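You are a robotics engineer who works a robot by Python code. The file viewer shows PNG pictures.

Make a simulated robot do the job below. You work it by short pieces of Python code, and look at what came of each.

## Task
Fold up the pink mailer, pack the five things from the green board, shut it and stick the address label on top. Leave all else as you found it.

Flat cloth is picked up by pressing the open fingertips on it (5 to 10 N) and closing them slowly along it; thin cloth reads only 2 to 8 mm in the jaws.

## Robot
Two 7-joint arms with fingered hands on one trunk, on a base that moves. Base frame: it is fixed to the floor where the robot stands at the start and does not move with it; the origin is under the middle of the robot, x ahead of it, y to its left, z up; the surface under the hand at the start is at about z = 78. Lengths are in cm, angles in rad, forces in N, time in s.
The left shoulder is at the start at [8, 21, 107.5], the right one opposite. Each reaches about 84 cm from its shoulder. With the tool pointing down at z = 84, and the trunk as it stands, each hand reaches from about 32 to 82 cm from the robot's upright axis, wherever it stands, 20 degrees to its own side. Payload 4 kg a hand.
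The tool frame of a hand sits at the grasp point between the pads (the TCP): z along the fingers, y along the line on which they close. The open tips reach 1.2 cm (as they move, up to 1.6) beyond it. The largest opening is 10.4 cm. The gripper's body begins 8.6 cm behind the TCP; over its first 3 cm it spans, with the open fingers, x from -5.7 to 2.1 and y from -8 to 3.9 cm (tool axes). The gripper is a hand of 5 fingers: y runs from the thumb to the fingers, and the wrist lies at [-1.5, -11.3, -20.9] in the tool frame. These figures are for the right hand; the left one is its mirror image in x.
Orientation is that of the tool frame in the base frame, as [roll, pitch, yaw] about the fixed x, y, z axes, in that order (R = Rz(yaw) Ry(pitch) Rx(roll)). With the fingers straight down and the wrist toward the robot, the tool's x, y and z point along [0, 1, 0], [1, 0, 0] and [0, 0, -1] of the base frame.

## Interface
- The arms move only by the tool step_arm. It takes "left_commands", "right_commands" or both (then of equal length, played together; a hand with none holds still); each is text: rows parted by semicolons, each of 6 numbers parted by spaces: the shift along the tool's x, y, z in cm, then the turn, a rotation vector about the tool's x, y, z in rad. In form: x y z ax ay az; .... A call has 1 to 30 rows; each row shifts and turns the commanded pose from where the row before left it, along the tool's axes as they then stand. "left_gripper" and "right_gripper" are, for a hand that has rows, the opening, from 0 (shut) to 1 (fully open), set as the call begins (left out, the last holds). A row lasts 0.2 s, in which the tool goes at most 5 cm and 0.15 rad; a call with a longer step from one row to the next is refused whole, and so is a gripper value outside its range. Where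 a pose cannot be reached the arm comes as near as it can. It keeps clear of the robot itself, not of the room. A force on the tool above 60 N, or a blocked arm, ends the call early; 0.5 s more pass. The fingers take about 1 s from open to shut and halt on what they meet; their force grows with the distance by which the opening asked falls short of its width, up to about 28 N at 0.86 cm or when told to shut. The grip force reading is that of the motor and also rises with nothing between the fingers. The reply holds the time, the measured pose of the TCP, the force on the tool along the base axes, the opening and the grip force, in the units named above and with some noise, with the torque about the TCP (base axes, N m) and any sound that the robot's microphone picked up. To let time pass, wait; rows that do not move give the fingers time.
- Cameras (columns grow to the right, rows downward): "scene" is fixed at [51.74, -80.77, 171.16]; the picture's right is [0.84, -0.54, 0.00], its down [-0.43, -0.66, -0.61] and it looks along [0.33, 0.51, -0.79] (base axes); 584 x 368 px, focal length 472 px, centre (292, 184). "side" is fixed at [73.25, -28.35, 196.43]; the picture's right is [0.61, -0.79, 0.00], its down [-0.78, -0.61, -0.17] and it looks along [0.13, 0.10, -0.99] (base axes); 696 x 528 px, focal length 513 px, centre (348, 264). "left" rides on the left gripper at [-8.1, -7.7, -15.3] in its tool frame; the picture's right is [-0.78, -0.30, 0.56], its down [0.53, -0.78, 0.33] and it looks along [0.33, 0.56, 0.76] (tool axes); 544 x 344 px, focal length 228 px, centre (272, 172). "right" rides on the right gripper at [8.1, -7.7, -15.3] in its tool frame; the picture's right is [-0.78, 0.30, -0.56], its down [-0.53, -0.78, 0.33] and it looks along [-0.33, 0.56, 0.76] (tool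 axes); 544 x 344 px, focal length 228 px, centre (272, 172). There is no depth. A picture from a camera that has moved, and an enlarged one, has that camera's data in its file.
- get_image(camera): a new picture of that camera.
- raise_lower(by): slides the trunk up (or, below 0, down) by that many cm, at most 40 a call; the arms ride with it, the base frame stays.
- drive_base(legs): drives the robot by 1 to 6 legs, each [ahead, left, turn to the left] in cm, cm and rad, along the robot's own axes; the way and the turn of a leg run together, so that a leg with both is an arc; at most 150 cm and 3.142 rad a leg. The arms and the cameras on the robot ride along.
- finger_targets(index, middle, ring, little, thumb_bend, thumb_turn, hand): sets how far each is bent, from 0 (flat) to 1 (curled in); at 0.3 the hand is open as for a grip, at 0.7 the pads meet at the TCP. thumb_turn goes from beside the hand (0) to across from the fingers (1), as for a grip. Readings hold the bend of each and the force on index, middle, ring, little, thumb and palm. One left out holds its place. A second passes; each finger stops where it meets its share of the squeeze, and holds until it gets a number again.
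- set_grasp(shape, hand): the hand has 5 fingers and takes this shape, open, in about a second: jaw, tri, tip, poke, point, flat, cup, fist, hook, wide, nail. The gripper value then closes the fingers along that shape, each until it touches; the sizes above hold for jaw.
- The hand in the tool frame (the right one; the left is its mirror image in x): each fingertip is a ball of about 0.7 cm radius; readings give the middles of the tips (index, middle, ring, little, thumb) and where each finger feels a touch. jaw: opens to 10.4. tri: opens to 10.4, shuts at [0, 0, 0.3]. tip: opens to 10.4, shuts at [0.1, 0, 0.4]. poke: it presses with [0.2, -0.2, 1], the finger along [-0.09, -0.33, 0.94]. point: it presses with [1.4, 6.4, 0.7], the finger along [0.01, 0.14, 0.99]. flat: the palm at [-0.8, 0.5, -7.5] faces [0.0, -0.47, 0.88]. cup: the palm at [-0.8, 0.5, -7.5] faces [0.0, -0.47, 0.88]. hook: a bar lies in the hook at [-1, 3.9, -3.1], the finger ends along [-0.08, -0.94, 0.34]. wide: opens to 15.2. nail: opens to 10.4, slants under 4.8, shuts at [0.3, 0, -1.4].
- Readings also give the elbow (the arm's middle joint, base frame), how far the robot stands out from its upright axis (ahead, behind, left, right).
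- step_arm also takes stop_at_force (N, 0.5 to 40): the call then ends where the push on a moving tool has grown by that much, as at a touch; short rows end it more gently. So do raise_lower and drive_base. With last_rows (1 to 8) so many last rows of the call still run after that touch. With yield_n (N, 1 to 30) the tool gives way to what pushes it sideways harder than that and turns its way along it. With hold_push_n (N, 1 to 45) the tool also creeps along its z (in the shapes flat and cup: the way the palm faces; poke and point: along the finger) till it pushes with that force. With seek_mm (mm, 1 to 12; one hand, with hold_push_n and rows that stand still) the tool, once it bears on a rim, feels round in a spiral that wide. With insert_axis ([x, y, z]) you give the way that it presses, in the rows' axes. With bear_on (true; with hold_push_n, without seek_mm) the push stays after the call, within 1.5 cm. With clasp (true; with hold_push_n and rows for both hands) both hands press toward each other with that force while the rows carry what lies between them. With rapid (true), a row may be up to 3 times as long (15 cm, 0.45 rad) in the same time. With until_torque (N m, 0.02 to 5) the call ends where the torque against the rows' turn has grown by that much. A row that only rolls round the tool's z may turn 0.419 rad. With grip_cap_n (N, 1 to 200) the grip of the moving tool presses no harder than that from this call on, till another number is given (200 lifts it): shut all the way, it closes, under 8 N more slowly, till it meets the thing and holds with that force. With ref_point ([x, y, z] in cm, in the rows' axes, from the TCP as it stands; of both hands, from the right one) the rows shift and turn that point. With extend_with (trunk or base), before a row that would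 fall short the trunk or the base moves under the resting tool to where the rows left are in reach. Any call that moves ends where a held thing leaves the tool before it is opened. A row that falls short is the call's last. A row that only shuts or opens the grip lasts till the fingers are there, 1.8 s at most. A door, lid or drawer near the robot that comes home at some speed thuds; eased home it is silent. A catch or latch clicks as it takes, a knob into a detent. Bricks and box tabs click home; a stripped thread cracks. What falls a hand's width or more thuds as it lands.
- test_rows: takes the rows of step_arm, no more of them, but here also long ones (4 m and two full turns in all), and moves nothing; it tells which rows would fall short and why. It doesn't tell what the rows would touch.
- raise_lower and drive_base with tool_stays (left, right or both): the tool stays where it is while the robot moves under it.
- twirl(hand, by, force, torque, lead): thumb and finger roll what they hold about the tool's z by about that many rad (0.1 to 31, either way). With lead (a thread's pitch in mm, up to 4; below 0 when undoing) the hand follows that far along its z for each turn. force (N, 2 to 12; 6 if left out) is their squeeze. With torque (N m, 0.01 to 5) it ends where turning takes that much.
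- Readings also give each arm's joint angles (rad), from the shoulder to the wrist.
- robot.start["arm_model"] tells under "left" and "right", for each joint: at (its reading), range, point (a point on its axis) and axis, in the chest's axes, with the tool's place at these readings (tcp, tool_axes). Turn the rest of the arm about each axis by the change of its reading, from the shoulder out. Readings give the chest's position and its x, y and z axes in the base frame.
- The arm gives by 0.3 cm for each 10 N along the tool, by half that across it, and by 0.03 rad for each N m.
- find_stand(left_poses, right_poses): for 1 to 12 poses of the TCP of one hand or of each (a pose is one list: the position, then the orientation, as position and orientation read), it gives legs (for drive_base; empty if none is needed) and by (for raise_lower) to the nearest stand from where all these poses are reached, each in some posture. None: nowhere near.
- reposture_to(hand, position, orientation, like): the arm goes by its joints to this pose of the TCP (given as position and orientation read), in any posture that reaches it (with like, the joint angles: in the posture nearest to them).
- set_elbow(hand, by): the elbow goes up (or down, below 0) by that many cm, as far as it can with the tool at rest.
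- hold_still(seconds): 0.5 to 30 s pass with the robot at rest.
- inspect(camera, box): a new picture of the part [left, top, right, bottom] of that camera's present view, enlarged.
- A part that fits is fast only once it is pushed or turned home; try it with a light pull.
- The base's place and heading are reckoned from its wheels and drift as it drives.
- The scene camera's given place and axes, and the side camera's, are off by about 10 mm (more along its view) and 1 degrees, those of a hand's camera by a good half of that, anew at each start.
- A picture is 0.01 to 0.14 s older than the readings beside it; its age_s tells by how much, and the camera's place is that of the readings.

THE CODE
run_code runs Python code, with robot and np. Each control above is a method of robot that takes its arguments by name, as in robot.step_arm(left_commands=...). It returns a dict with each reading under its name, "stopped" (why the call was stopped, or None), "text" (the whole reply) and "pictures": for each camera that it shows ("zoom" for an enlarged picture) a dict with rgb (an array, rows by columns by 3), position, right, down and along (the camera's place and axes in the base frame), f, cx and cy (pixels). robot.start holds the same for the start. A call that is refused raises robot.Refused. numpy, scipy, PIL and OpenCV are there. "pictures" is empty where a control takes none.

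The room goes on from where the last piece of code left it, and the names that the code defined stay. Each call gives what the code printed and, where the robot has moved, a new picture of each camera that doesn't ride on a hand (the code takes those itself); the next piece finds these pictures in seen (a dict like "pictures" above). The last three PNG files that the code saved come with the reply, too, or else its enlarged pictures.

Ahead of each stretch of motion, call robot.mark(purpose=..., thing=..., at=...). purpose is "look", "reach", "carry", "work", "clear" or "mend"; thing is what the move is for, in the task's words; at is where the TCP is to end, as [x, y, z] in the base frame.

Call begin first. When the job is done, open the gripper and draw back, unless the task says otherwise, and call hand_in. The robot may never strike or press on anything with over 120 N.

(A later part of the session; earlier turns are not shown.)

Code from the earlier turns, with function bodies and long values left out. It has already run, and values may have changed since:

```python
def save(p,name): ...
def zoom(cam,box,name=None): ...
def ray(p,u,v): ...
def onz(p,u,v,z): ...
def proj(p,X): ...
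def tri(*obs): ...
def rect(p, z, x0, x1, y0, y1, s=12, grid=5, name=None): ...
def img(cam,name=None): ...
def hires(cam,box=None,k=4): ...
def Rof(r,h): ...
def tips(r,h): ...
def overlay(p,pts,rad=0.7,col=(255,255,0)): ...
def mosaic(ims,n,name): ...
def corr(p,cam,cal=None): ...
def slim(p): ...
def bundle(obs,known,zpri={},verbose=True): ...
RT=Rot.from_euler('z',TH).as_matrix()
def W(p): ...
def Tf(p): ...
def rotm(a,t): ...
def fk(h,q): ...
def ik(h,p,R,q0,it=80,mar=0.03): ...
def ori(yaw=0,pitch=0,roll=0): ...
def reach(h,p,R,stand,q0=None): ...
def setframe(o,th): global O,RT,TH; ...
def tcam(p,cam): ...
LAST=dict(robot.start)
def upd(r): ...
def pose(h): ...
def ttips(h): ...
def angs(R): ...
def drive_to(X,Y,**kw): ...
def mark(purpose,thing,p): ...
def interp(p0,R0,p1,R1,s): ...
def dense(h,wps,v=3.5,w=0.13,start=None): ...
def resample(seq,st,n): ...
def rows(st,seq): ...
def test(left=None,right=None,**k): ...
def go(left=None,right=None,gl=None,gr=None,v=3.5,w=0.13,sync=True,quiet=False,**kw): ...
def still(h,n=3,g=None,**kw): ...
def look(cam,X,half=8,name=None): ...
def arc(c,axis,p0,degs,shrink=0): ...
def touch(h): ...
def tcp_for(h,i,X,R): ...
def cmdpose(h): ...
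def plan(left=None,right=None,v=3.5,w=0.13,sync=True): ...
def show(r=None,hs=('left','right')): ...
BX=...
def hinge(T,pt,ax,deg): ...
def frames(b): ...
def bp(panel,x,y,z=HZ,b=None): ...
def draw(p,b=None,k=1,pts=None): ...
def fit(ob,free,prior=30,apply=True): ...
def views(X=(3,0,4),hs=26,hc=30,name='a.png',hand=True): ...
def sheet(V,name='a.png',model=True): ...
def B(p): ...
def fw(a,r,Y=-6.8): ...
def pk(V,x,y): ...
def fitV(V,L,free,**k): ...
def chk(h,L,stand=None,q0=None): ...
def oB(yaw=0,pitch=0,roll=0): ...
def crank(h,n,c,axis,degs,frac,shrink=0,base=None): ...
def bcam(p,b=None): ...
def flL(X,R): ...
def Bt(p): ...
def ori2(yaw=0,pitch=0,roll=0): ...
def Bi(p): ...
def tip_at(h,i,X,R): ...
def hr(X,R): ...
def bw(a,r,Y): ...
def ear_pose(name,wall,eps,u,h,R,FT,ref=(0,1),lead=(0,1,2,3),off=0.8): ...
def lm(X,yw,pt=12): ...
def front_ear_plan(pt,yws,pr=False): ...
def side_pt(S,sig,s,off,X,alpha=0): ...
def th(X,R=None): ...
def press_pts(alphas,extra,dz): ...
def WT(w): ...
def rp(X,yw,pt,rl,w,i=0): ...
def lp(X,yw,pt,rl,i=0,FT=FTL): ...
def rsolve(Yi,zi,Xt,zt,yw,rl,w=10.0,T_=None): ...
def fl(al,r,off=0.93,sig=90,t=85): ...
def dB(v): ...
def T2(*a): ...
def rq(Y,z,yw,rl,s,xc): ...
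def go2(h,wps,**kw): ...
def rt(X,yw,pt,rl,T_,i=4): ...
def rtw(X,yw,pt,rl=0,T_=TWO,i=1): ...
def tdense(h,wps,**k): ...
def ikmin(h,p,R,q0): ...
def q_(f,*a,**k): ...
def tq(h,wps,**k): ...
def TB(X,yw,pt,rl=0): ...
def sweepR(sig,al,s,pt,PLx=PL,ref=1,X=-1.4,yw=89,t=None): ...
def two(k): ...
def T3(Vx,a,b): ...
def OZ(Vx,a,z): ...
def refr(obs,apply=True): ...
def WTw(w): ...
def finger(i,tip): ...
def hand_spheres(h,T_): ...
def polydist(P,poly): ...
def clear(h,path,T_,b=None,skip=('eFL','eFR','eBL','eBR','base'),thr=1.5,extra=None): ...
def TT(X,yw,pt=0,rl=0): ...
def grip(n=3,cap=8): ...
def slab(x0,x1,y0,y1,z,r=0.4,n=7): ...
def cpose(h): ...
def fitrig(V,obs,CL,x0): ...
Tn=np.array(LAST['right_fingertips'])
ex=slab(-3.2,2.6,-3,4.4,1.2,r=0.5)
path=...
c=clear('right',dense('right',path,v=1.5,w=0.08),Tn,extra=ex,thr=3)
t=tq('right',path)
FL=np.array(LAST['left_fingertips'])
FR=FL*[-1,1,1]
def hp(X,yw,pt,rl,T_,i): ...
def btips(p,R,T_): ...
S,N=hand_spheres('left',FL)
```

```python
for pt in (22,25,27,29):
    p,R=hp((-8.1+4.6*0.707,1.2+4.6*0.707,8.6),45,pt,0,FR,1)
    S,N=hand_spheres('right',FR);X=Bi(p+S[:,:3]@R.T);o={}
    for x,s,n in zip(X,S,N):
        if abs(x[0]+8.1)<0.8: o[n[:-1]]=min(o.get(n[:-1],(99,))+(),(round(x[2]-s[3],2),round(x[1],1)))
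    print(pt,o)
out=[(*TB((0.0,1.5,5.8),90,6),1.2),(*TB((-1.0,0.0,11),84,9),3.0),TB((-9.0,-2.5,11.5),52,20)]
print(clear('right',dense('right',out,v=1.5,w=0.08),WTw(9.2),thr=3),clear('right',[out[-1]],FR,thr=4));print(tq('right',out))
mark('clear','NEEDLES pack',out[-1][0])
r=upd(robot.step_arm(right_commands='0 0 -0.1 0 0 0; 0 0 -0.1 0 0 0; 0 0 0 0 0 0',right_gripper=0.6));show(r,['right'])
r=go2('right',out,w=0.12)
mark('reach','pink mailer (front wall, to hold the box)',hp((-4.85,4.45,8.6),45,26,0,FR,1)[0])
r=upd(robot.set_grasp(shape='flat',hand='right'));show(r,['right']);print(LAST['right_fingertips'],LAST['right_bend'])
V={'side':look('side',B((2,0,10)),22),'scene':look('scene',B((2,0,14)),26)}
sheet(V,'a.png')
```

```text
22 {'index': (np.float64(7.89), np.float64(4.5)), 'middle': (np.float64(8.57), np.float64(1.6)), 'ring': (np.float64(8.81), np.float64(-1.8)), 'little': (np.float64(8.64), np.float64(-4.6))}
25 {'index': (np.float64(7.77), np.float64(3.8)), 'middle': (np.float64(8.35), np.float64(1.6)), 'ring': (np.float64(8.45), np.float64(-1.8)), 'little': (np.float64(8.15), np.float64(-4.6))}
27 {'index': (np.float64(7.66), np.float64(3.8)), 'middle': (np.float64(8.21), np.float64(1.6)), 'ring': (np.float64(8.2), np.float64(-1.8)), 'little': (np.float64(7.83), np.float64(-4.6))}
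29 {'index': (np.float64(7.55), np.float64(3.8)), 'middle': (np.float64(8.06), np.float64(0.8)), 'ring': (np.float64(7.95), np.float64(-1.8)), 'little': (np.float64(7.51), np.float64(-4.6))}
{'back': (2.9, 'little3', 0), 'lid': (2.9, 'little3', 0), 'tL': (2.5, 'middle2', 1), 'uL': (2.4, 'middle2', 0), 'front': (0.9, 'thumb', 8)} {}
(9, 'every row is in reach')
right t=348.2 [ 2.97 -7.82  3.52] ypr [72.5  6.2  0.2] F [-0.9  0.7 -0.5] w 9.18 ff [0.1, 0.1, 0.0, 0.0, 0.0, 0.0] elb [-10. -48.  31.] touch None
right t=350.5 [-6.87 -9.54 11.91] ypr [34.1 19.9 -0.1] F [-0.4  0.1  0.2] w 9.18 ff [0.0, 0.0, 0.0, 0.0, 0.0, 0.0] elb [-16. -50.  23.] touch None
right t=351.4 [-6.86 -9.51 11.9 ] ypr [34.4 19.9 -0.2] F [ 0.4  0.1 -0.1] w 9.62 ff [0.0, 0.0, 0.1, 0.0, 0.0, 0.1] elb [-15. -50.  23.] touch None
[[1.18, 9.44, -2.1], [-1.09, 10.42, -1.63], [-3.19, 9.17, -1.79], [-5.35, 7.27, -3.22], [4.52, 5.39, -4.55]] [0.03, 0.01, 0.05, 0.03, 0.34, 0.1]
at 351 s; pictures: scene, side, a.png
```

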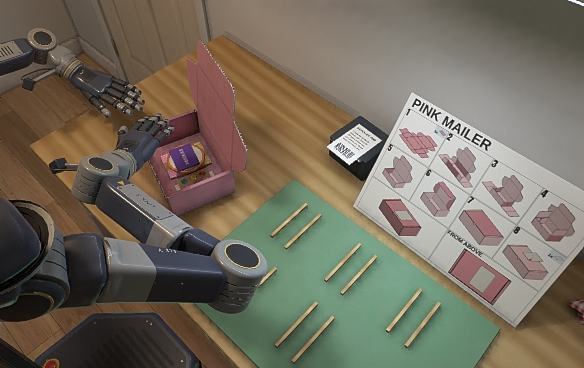

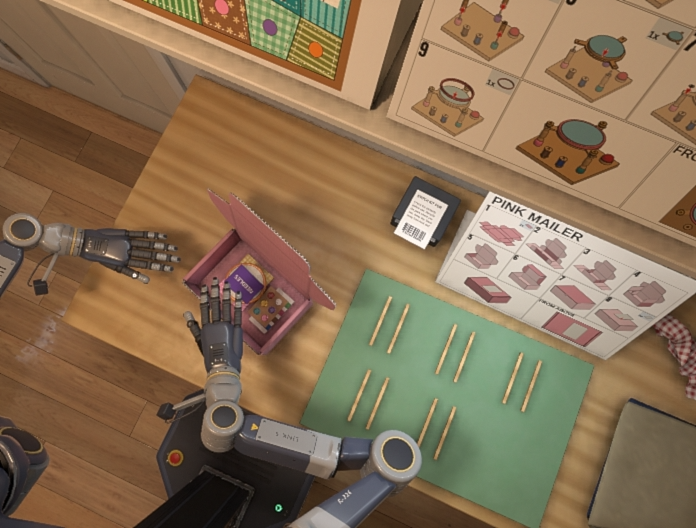

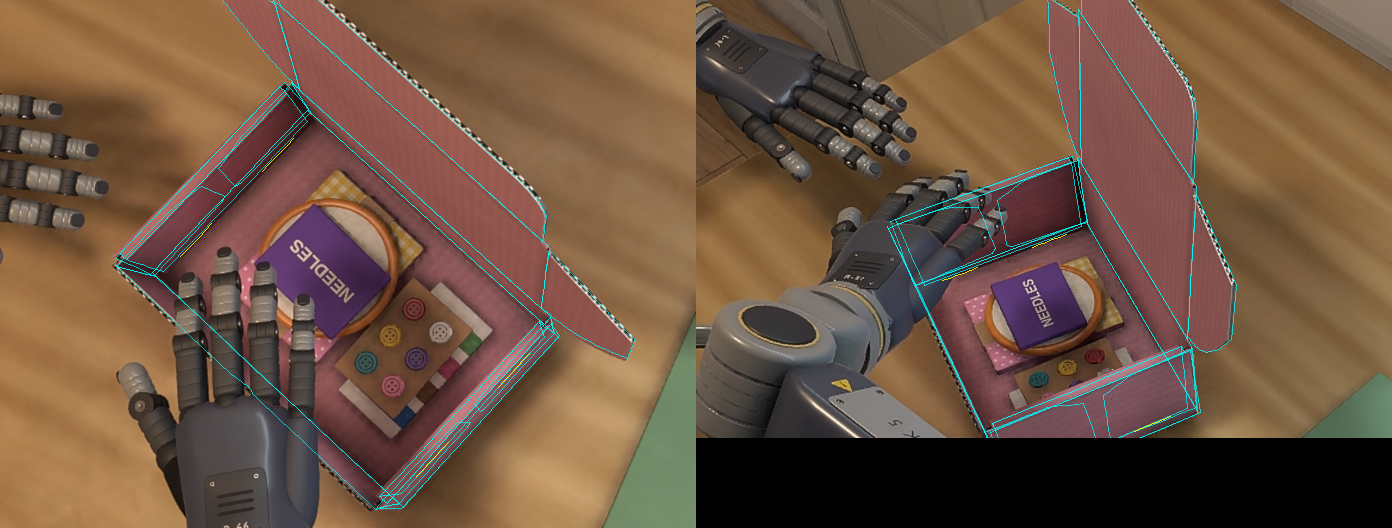

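```python
FR=np.array(LAST['right_fingertips']);FL=np.array(LAST['left_fingertips'])
def wingpt(S,phi,a,d,off=0.0,lid=None):
    b=dict(BX);b['w'+S]=phi
    if lid is not None: b['lid']=lid
    s=1 if S=='L' else -1
    return bp('w'+S,15.45+a,s*(10.75+d),0.15-off,b),b
def lpose(phi,lid=None,gap=0.0,a=6.9):
    yw=np.interp(phi,[0,80,170],[-50,-50,-28]);R=ori2(BX['yaw']+yw,24,0)
    u=dB((np.cos(np.radians(yw)),np.sin(np.radians(yw)),0));n=np.cross([0,0,1],u)
    if phi<=40:
        E,b=wingpt('L',phi,a,6.77,0,lid);X=E+(0.9+gap)*n+np.interp(phi,[0,40],[1.6,0.9])*u;return X-R@FL[0],R,b
    if phi<=100:
        X,b=wingpt('L',phi,a-0.2,6.1,0.88+gap,lid);return X-R@FL[0],R,b
    X,b=wingpt('L',phi,a-0.3,np.interp(phi,[100,125],[4.6,6.0]),0.88+gap,lid);return X-R@FL[1],R,b
for phi in (0,15,30,40,55,70,85,100,112,125,140,155,168):
    p,R,b=lpose(phi);print(phi,btips(p,R,FL)[[0,1]].round(1).tolist(),clear('left',[(p,R)],FL,b=b,thr=1.5))
chk('left',[(str(f),*lpose(f)[:2]) for f in(0,40,100,168)])
p0,R0,_=lpose(0,gap=0.7)
pre=[(p0+dB((-8,3.5,-0.5)),R0),(p0+dB((-2.0,2.6,0)),R0),(p0,R0)]
print(clear('left',dense('left',pre,v=1),FL,thr=2))
print(tq('left',pre+[lpose(f)[:2] for f in(40,70,100,125,168)]))
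```

```text
0 [[10.9, 16.9, 14.7], [13.3, 17.5, 14.7]] {'wL': (0.0, 'index2', 0)}
15 [[9.0, 16.8, 15.0], [11.4, 17.4, 15.0]] {'wL': (-0.0, 'index3', 0)}
30 [[7.2, 16.4, 15.2], [9.6, 17.0, 15.3]] {'wL': (-0.0, 'index3', 0)}
40 [[6.2, 15.8, 15.4], [8.5, 16.4, 15.4]] {'wL': (-0.0, 'index3', 0)}
55 [[4.7, 15.0, 15.2], [7.1, 15.6, 15.2]] {'wL': (0.0, 'index3', 0)}
70 [[3.8, 13.7, 15.4], [6.2, 14.3, 15.4]] {'wL': (0.0, 'index3', 0)}
85 [[3.2, 12.2, 15.4], [5.6, 12.8, 15.5]] {'wL': (0.0, 'index3', 0)}
100 [[3.1, 10.6, 15.5], [5.4, 11.3, 15.5]] {'wL': (0.0, 'index3', 0)}
112 [[1.7, 8.7, 15.2], [4.0, 9.6, 15.2]] {'wL': (0.0, 'middle3', 0)}
125 [[1.6, 7.0, 15.2], [3.8, 8.0, 15.3]] {'wL': (0.0, 'middle3', 0)}
140 [[2.6, 5.6, 15.1], [4.7, 6.7, 15.1]] {'wL': (0.0, 'middle3', 0)}
155 [[3.8, 4.4, 14.9], [5.9, 5.7, 14.9]] {'wL': (0.0, 'middle3', 0)}
168 [[5.1, 3.7, 14.7], [7.1, 5.1, 14.7]] {'lid': (1.1, 'ring3', 0), 'wL': (0.0, 'middle3', 0)}
left 0 err 0.0 margin 0.54 elb [-19.  21.  23.] wr [10. 29. 23.] [ 0.68  1.04 -0.72  0.59  1.67 -1.46 -1.57]
left 40 err 0.0 margin 0.55 elb [-24.  24.  21.] wr [ 5. 29. 24.] [ 0.89  0.94 -0.88  0.91  1.73 -1.46 -1.45]
left 100 err 0.0 margin 0.65 elb [-30.  22.  16.] wr [-1. 25. 24.] [ 1.1   0.73 -1.    1.35  1.6  -1.36 -1.22]
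left 168 err 0.0 margin 0.75 elb [-35.  11.  10.] wr [-8. 13. 23.] [ 0.99  0.27 -0.82  1.77  1.03 -1.25 -0.89]
{'wL': (0.6, 'index2', 23)}
(16, 'every row is in reach')
at 351 s; pictures: scene, side
```

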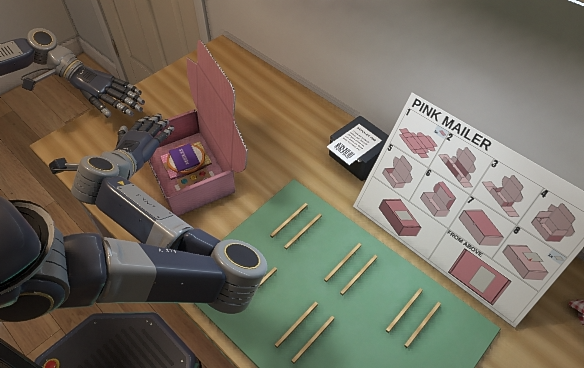

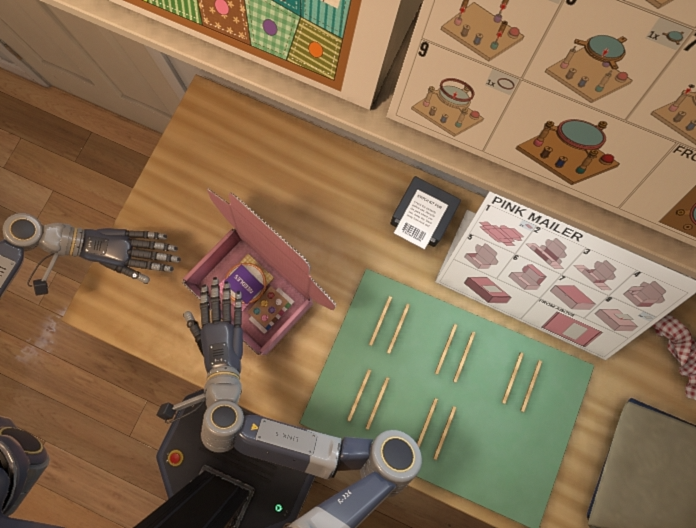

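```python
ph,Rh=hp((-8.1+5.2*np.cos(np.radians(42)),1.2+5.2*np.sin(np.radians(42)),8.75),42,27,0,FR,1)
mark('reach','pink mailer (left wing; the right hand holds the front wall)',p0)
r=go(left=pre,right=[(ph+[0,0,2.5],Rh),(ph,Rh,0.9)],v=2.6,w=0.1)
def press(h,N,n=5,**kw):
    R=pose(h)[1];ax=R.T@np.array([0,0,-1.0])
    r=upd(robot.step_arm(**{h+'_commands':'; '.join(['0 0 0 0 0 0']*n)},hold_push_n=N,insert_axis=[float(v) for v in ax],bear_on=True,**kw));show(r,[h]);return r
mark('work','pink mailer (hold the box down)',ph)
r=press('right',18,5)
print([None if t is None else Bi(t).round(1).tolist() for t in touch('right') or []])
V={'side':look('side',B((2,5,10)),22),'scene':look('scene',B((2,5,14)),24),'left':tcam(img('left'),'left'),'right':tcam(img('right'),'right')}
sheet(V,'a.png')
```

```text
left t=353.9 [16.89 11.07  8.6 ] ypr [-67.6  23.8  -0.1] F [ 0.1 -0.3  0.4] w 9.62 ff [0.0, 0.1, 0.0, 0.1, 0.0, 0.1] elb [-19.  25.  30.] touch None
right t=353.9 [-8.4  -6.12  2.2 ] ypr [24.7 27.   0.1] F [0.1 0.8 1.3] w 9.62 ff [0.0, 0.0, 0.0, 0.0, 0.0, 0.0] elb [-19. -45.  17.] touch None
right t=355.4 [-8.32 -6.09  0.63] ypr [25.  28.1 -0.5] F [ 1.  -2.  14.9] w 0.0 ff [7.2, 0.1, 0.0, 7.5, 0.0, 0.0] elb [-19. -45.  16.] touch [(0, array([-3.64, -2.58,  7.82])), (3, array([ -6.15, -10.55,   7.86]))]
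[[-7.9, 4.8, 7.8], None, None, [-7.9, -3.6, 7.9], None]
at 355 s; pictures: scene, side, a.png
```

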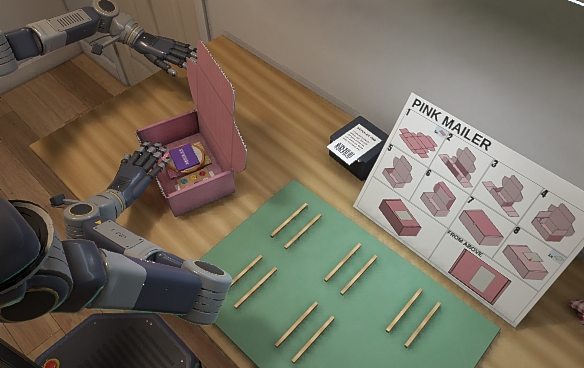

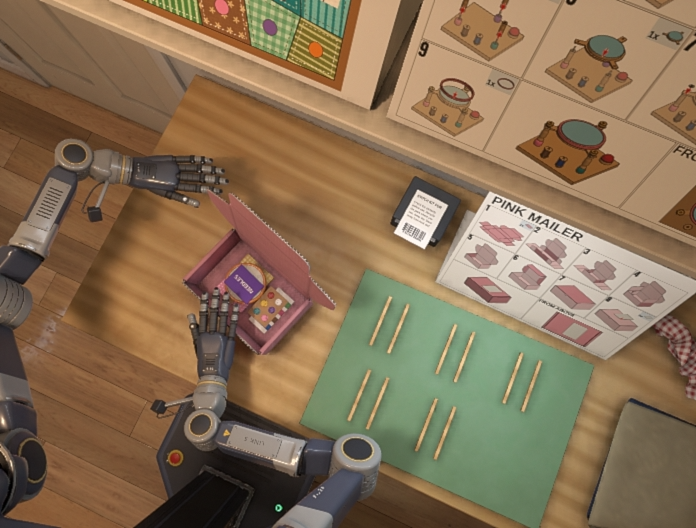

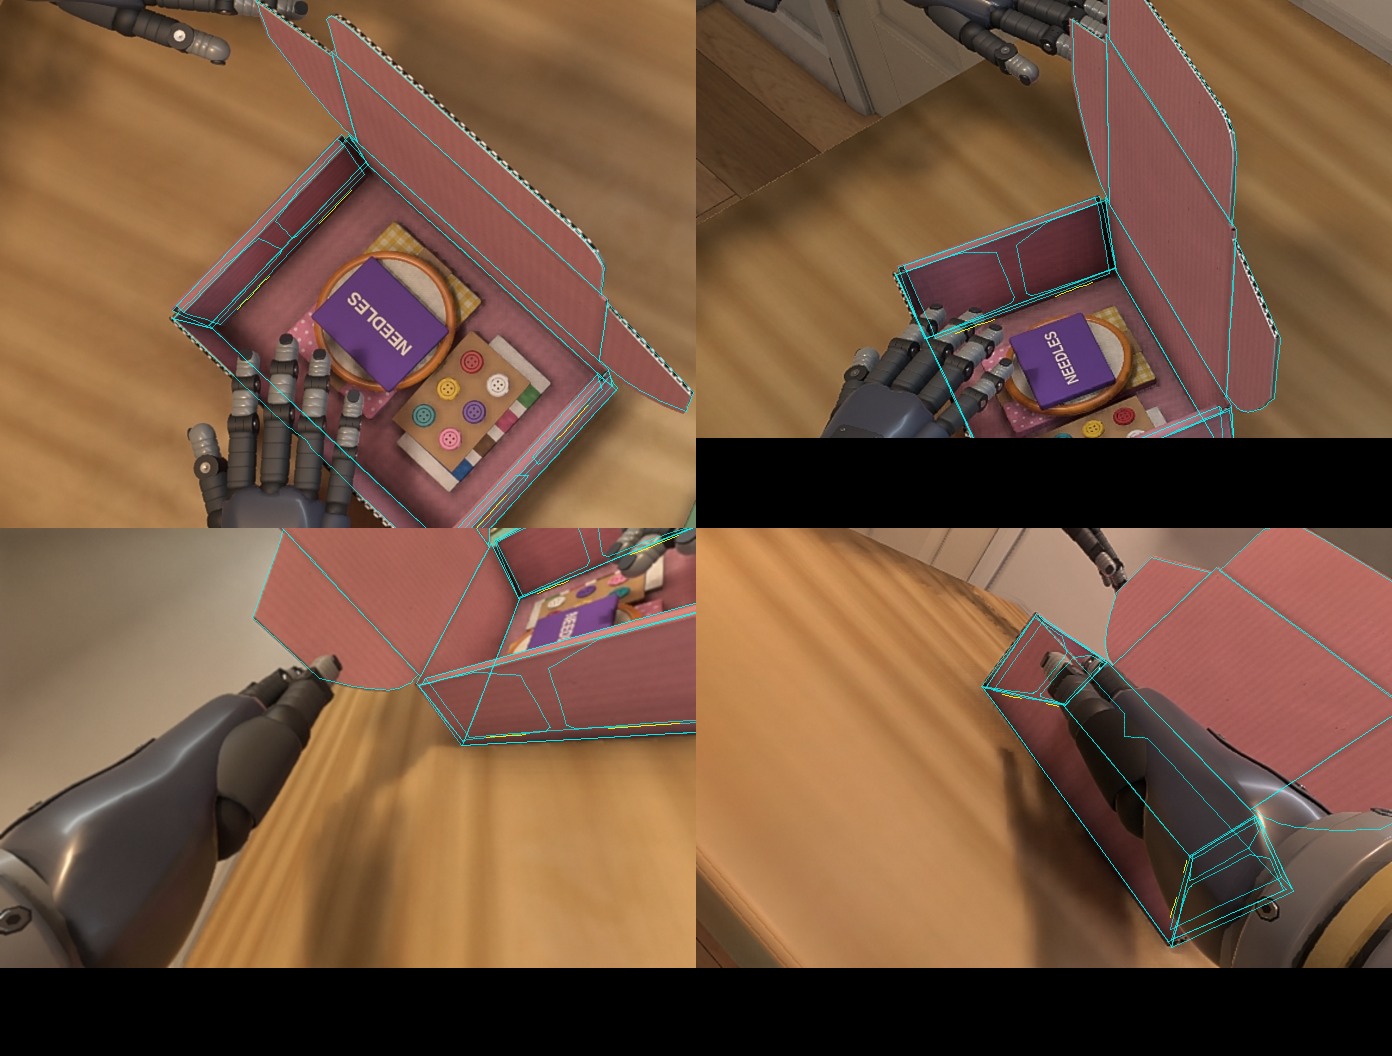

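```python
mark('work','pink mailer (fold the left wing)',lpose(168)[0])
def rep(h):
    t=touch(h);F=np.array(LAST.get(h+'_mean force',LAST[h+'_ft_force']))@RT
    print('   box F',(F@frames(BX)['base'][:3,:3]).round(2),'touch',[(i,Bi(x).round(1).tolist()) for i,x in enumerate(t or []) if x is not None],'tips',Bi(ttips(h)).round(1).tolist())
r=go(left=[lpose(f)[:2] for f in(0,15,30,45)],v=0.9);rep('left')
V={'side':look('side',B((2,8,12)),18),'scene':look('scene',B((2,5,14)),24),'left':tcam(img('left'),'left'),'right':tcam(img('right'),'right')}
BX['wL']=45;sheet(V,'a.png')
```

```text
left t=357.9 [10.46 11.39  9.19] ypr [-67.2  24.2  -0.3] F [1.5 1.5 0.2] w 0.02 ff [2.3, 0.1, 0.0, 0.0, 0.1, 0.0] elb [-25.  29.  28.] touch [(0, array([11.34,  4.73, 16.13]))]
   box F [ 0.11 -0.11 -0.08] touch [(0, [4.1, 16.3, 16.1])] tips [[5.4, 15.7, 15.4], [7.9, 16.3, 15.3], [8.9, 18.6, 15.3], [8.9, 21.8, 15.5], [0.5, 17.3, 15.8]]
at 358 s; pictures: scene, side, a.png
```

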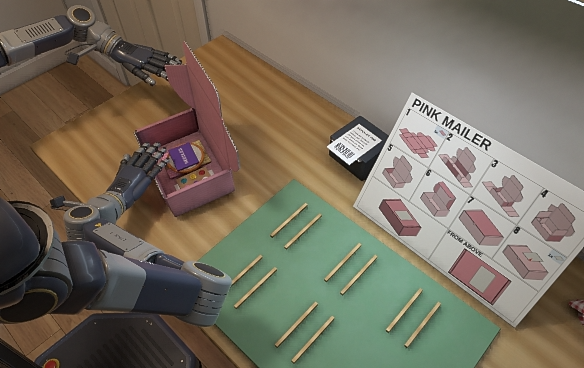

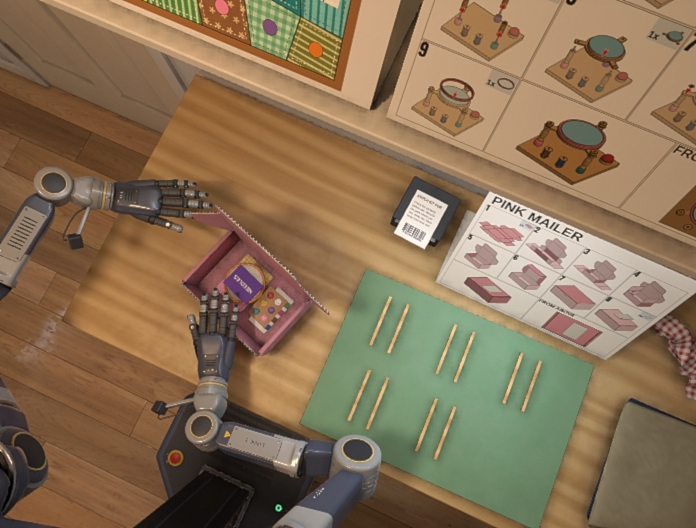

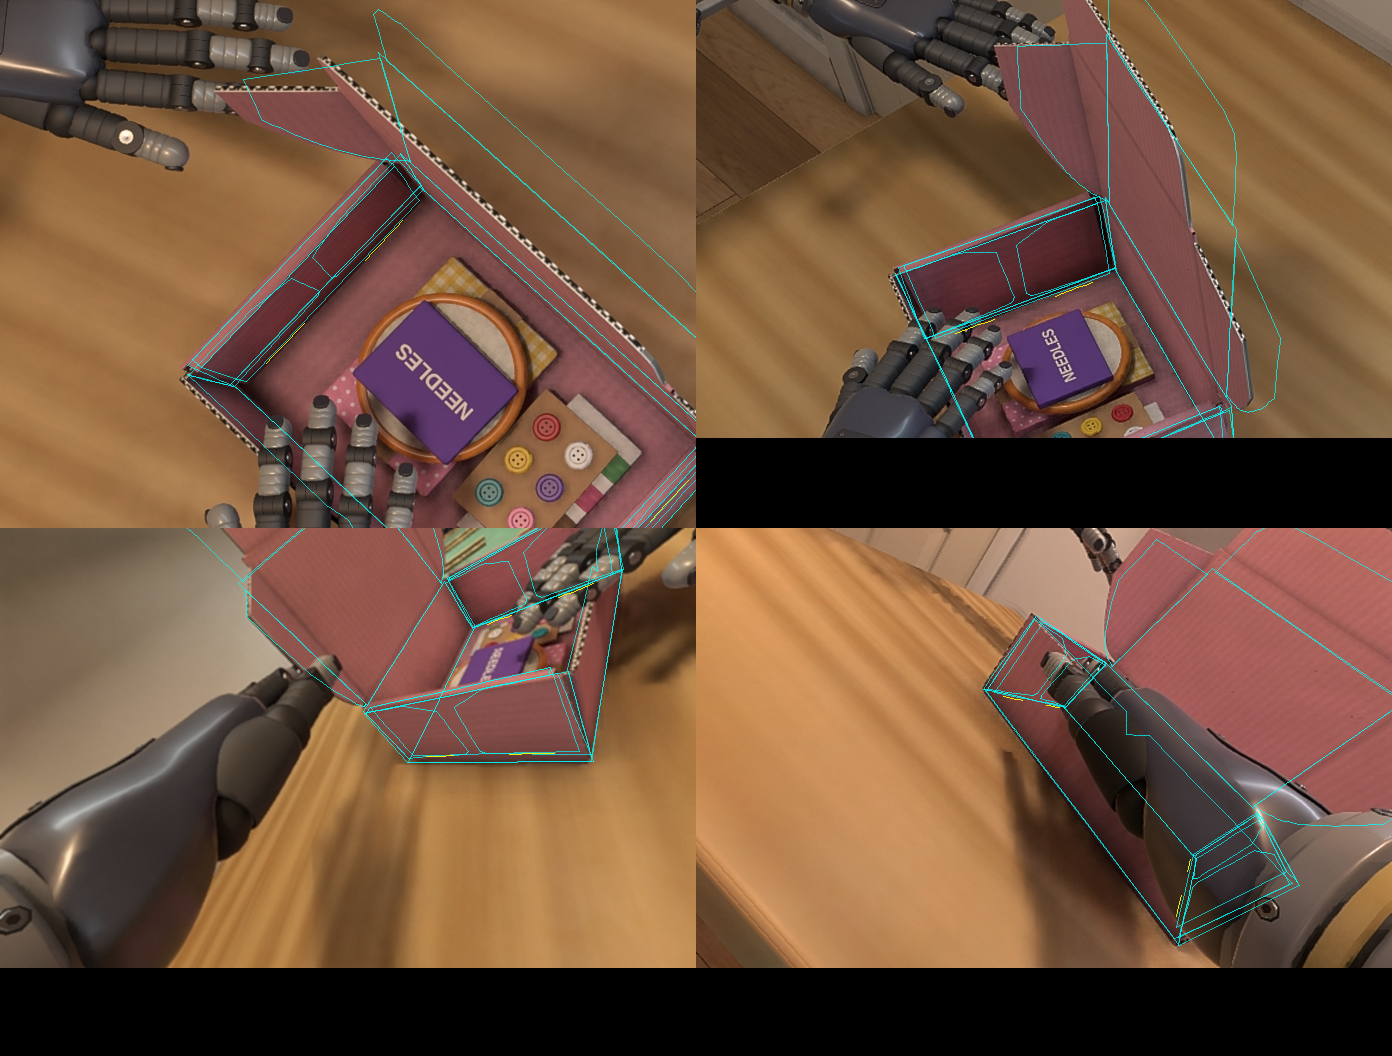

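```python
fitV(V,[(216,91,'wL',27.3,17.52),(338,89,'wL',29.7,10.75),(995,46,'wL',27.3,17.52),(1077,44,'wL',29.7,10.75),(1192,234,'wR',29.7,-10.75)],['lid','wL'])
print(LAST['left_fingertips'],LAST['left_bend'],BX['lid'],BX['wL'])
sheet(V,'a.png')
```

```text
{'lid': 3.52, 'wL': 35.54} res(mm) [ 2.   3.9  5.9  5.8 10.7]
[[-1.16, 9.59, -2.49], [1.12, 10.6, -1.98], [3.32, 9.62, -2.39], [5.48, 7.47, -3.61], [-3.94, 5.73, -4.66]] [0.0, 0.0, 0.0, 0.01, 0.32, 0.0] 3.5195982496950786 35.53910289267372
at 358 s; pictures: a.png
```

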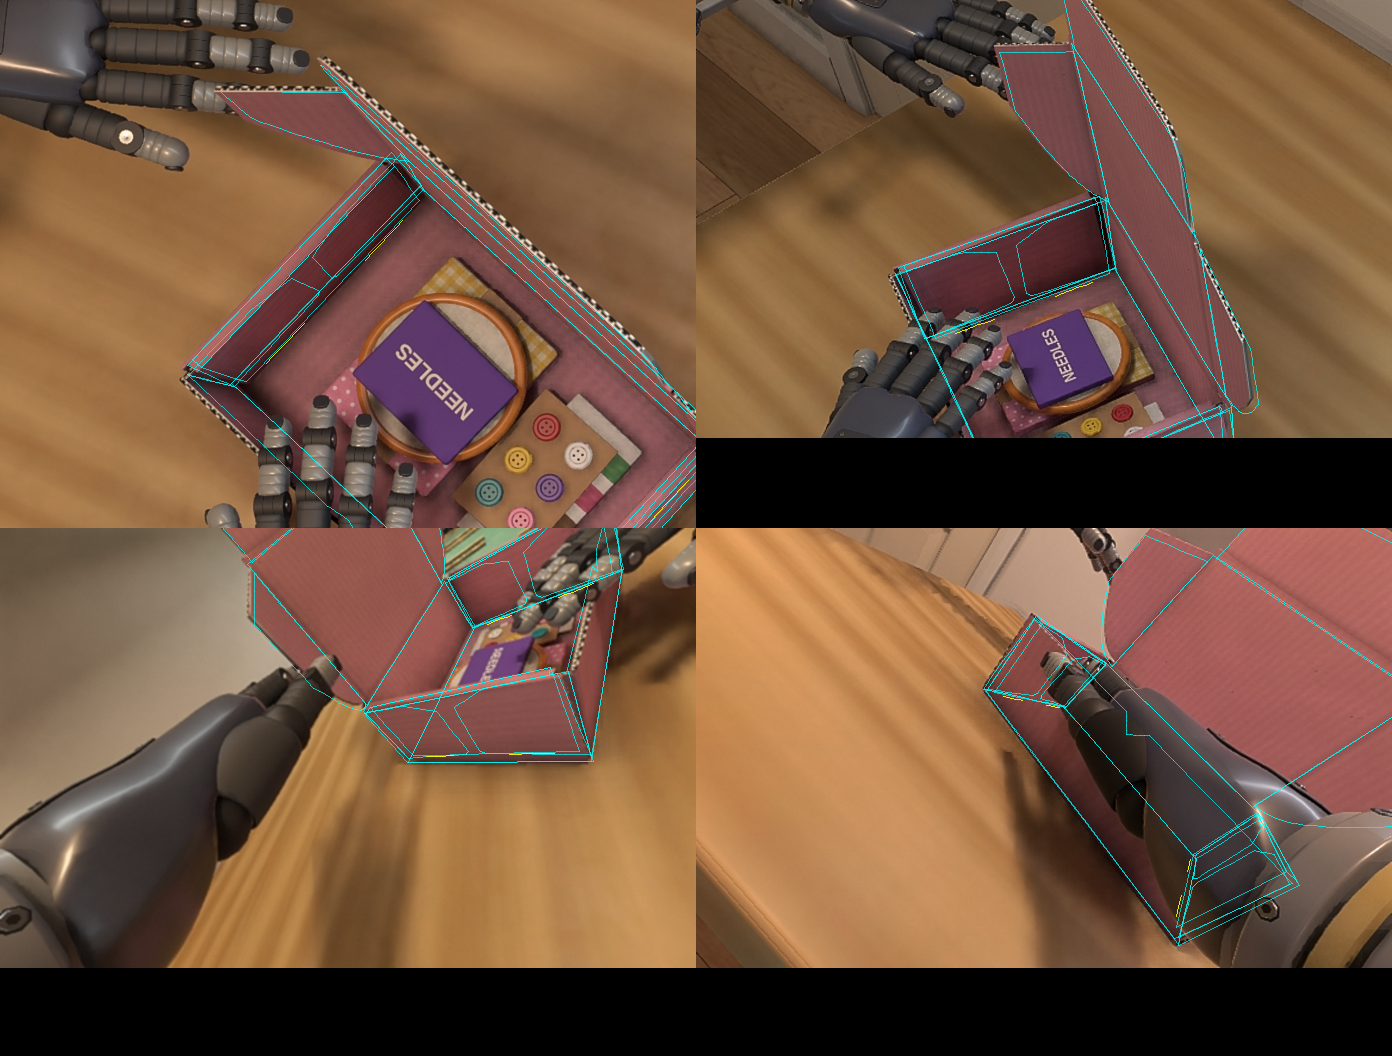

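```python
BX['lid']=-6
L=[(55,1),(70,-1),(85,-3),(100,-6),(112,-8),(125,-10),(140,-12),(155,-14)]
wp=[lpose(f,l)[:2] for f,l in L]
r=go(left=wp[:3],v=1.0);rep('left')
V1={'side':look('side',B((2,8,12)),18),'scene':look('scene',B((2,5,14)),24)}
if not r.get('stopped') and LAST['left_finger forces'][0]>0.5:
    r=go(left=wp[3:],v=1.0);rep('left')
V={'side':look('side',B((4,6,12)),18),'scene':look('scene',B((2,5,14)),24),'left':tcam(img('left'),'left'),'right':tcam(img('right'),'right')}
BX['wL']=85;BX['lid']=-3;sheet(V1,'b.png')
BX['wL']=155;BX['lid']=-14;sheet(V,'a.png')
```

```text
left t=359.6 [6.72 9.08 9.09] ypr [-66.6  23.9   0.4] F [0.7 0.9 1.4] w 0.02 ff [1.8, 0.0, 0.1, 0.0, 0.0, 0.1] elb [-29.  30.  27.] touch [(0, array([ 8.55,  0.55, 15.25]))]
   box F [ 0.11 -0.11 -0.08] touch [(0, [2.7, 11.4, 15.2])] tips [[2.6, 12.4, 15.0], [5.1, 13.0, 15.2], [6.1, 15.3, 15.2], [6.1, 18.5, 15.4], [-2.4, 13.9, 15.6]]
left t=362.5 [ 4.06 -0.48  9.  ] ypr [-49.3  24.2   0.1] F [-1.6  1.7  0.6] w 9.58 ff [0.0, 1.4, 0.1, 0.0, 0.0, 0.0] elb [-31.  32.  30.] touch [(1, array([11.41, -6.94, 15.5 ]))]
   box F [ 0.11 -0.11 -0.08] touch [(1, [7.7, 5.2, 15.5])] tips [[4.7, 4.0, 15.2], [6.9, 5.3, 15.3], [7.1, 7.8, 15.1], [6.2, 10.9, 15.4], [-0.5, 4.0, 15.6]]
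at 362 s; pictures: scene, side, b.png, a.png
```

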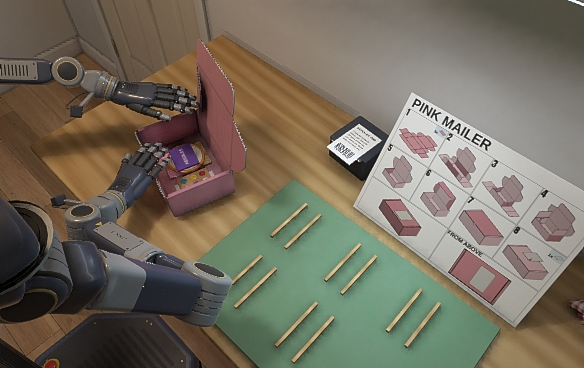

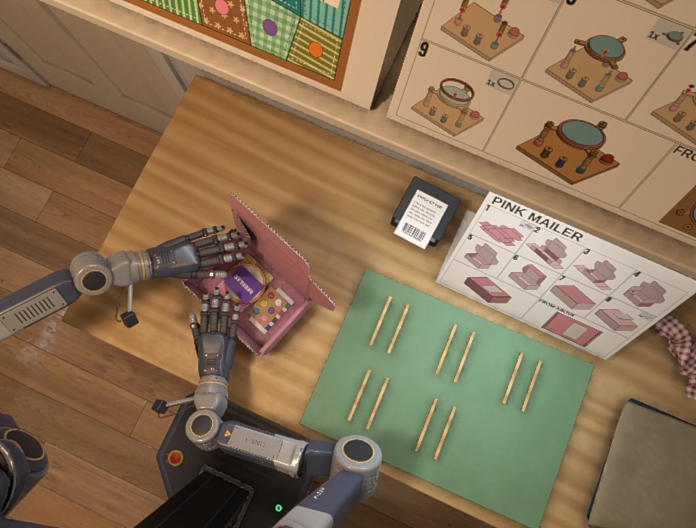

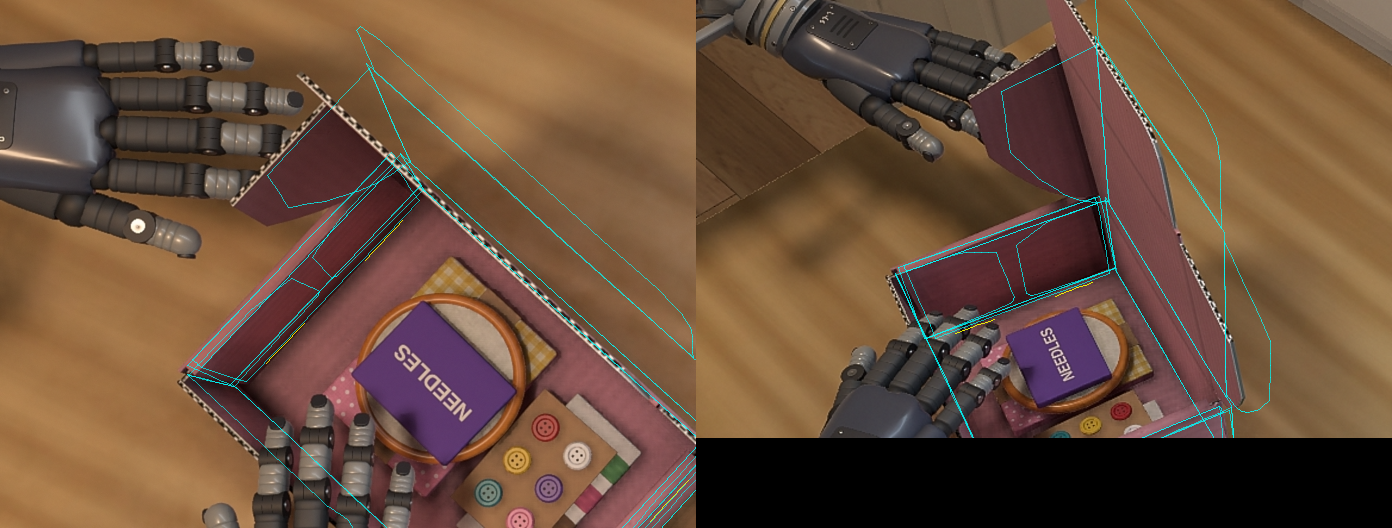

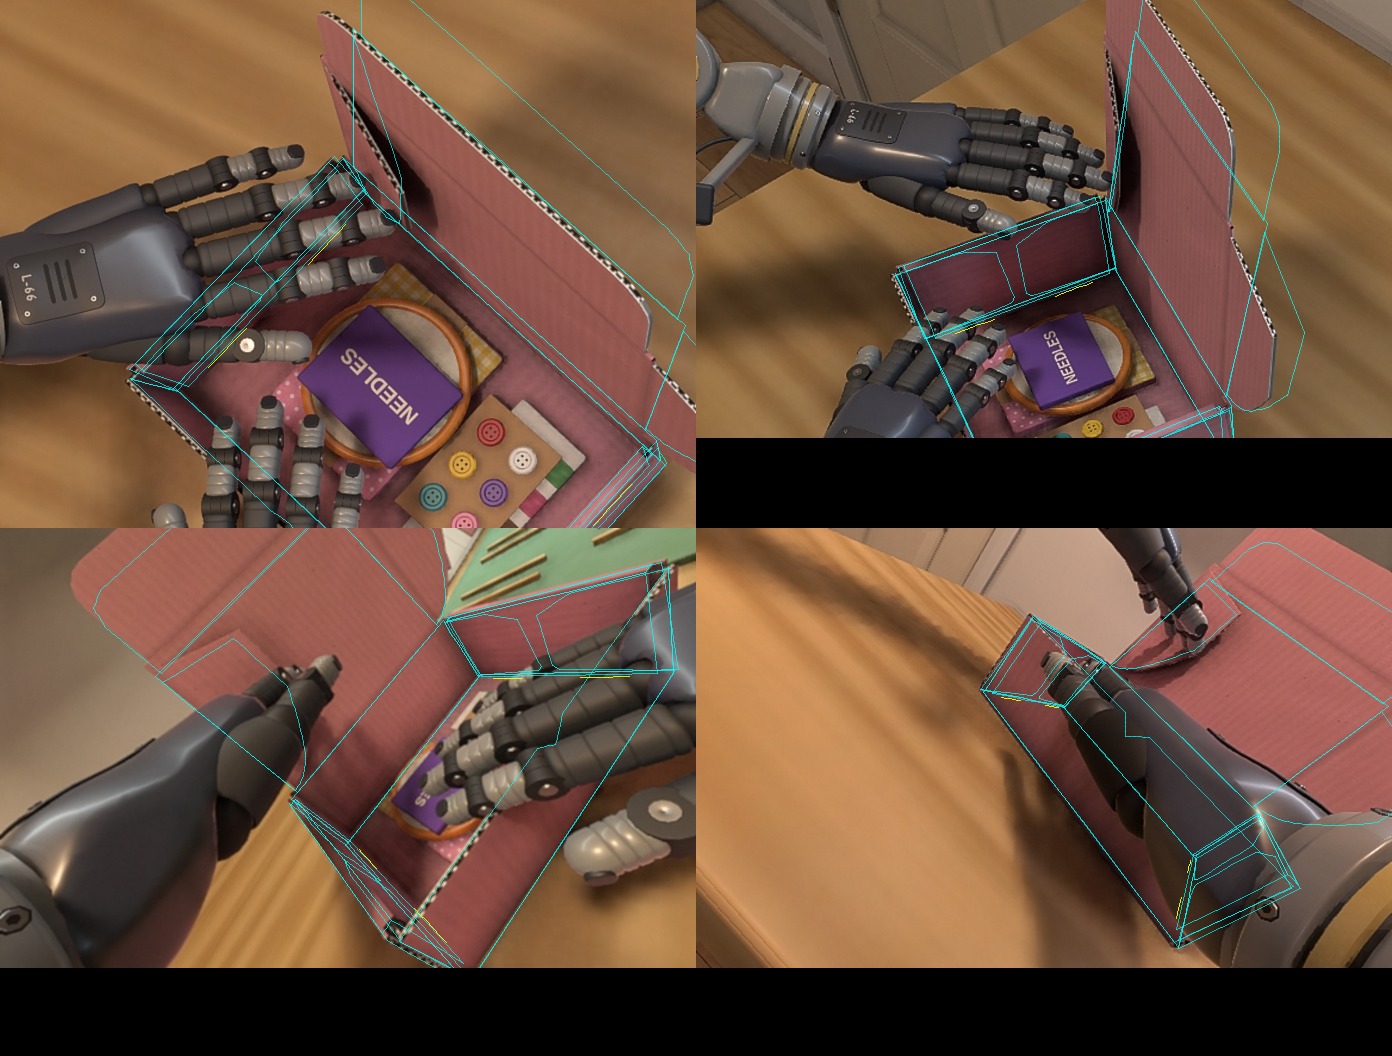

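```python
BX['lid']=-6;BX['wL']=165
fitV(V,[(403,190,'wL',27.3,17.52),(1231,226,'wR',29.7,-10.75),(1272,336,'wR',27.3,-17.52),(649,354,'wR',29.7,-10.75),(232,630,'wL',27.3,17.52),(1235,606,'wL',27.3,17.52)],['lid','wL'])
sheet(V,'a.png')
```

```text
{'lid': -4.95, 'wL': 167.36} res(mm) [ 2.   8.2  3.5  4.8  8.3 11.6]
at 362 s; pictures: a.png
```

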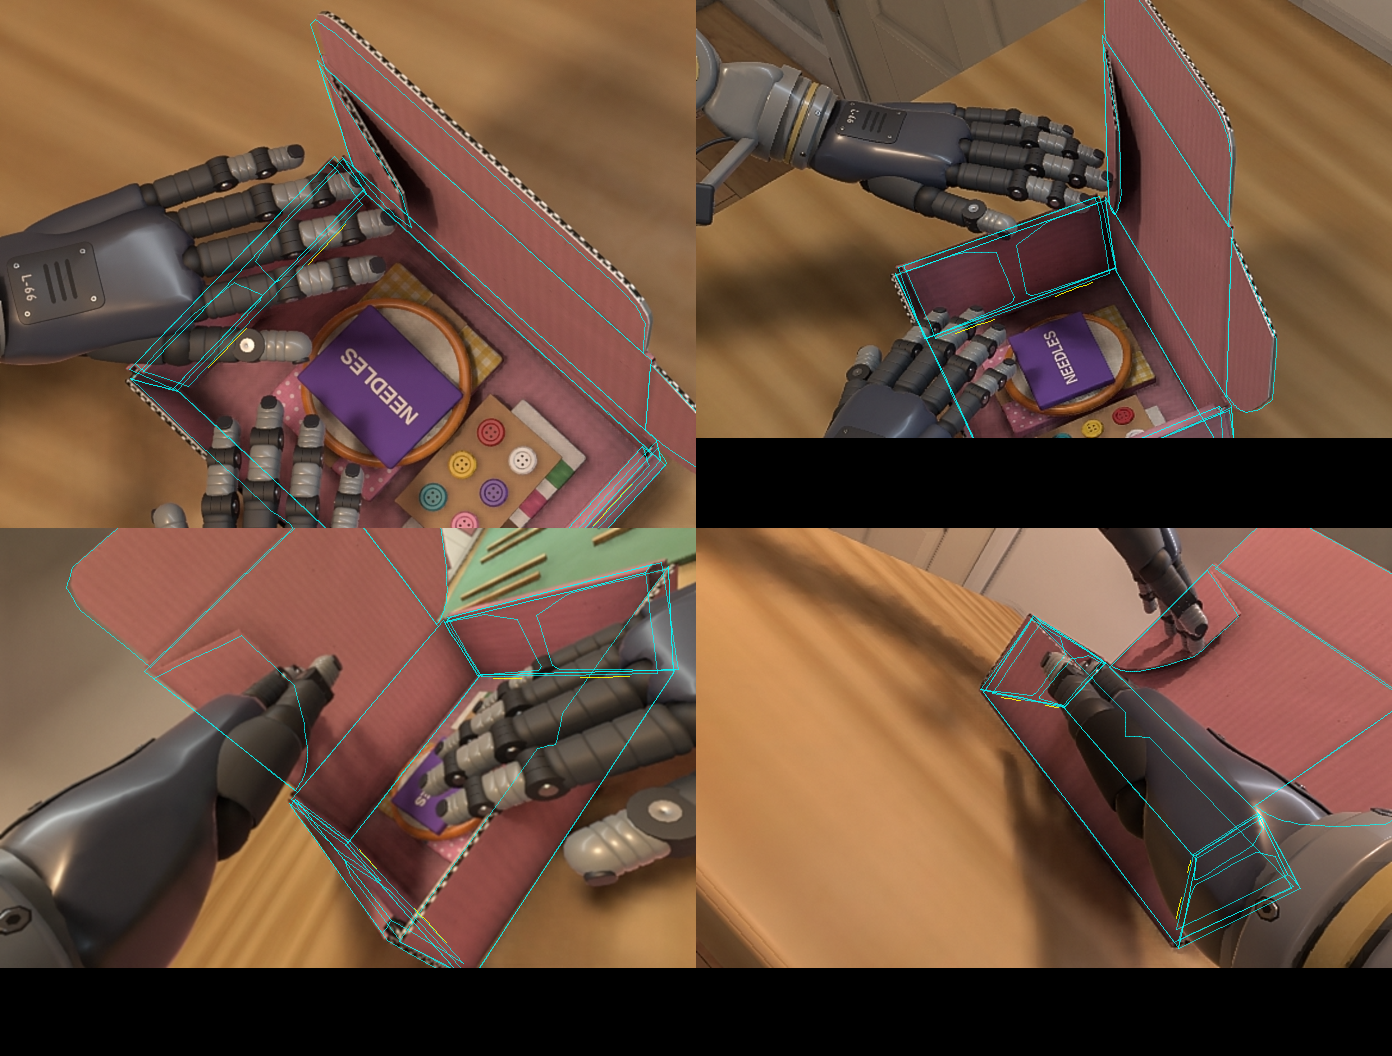

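```python
p1,R1=hp((3.2,6.6,15.0),-32,24,0,FL,1);p2,R2=hp((-1.8,8.0,14.6),-32,25,0,FL,1)
mark('clear','pink mailer (left wing)',p2)
r=go2('left',[(p1,R1,1.2),(p2,R2,1.5)]);rep('left')
V={'side':look('side',B((4,8,12)),16),'scene':look('scene',B((2,5,14)),24),'left':tcam(img('left'),'left'),'right':tcam(img('right'),'right')}
BX['wL']=87;sheet(V,'a.png')
```

```text
left t=365.2 [-3.44  4.73  8.22] ypr [-49.6  24.8  -0.1] F [ 0.3  0.1 -0.3] w 9.58 ff [0.0, 0.1, 0.0, 0.0, 0.0, 0.0] elb [-42.  31.  28.] touch None
   box F [ 0.11 -0.11 -0.08] touch [] tips [[-4.1, 6.8, 14.5], [-1.9, 8.0, 14.4], [-1.6, 10.5, 14.5], [-2.6, 13.6, 14.6], [-9.3, 6.7, 14.9]]
at 365 s; pictures: scene, side, a.png
```

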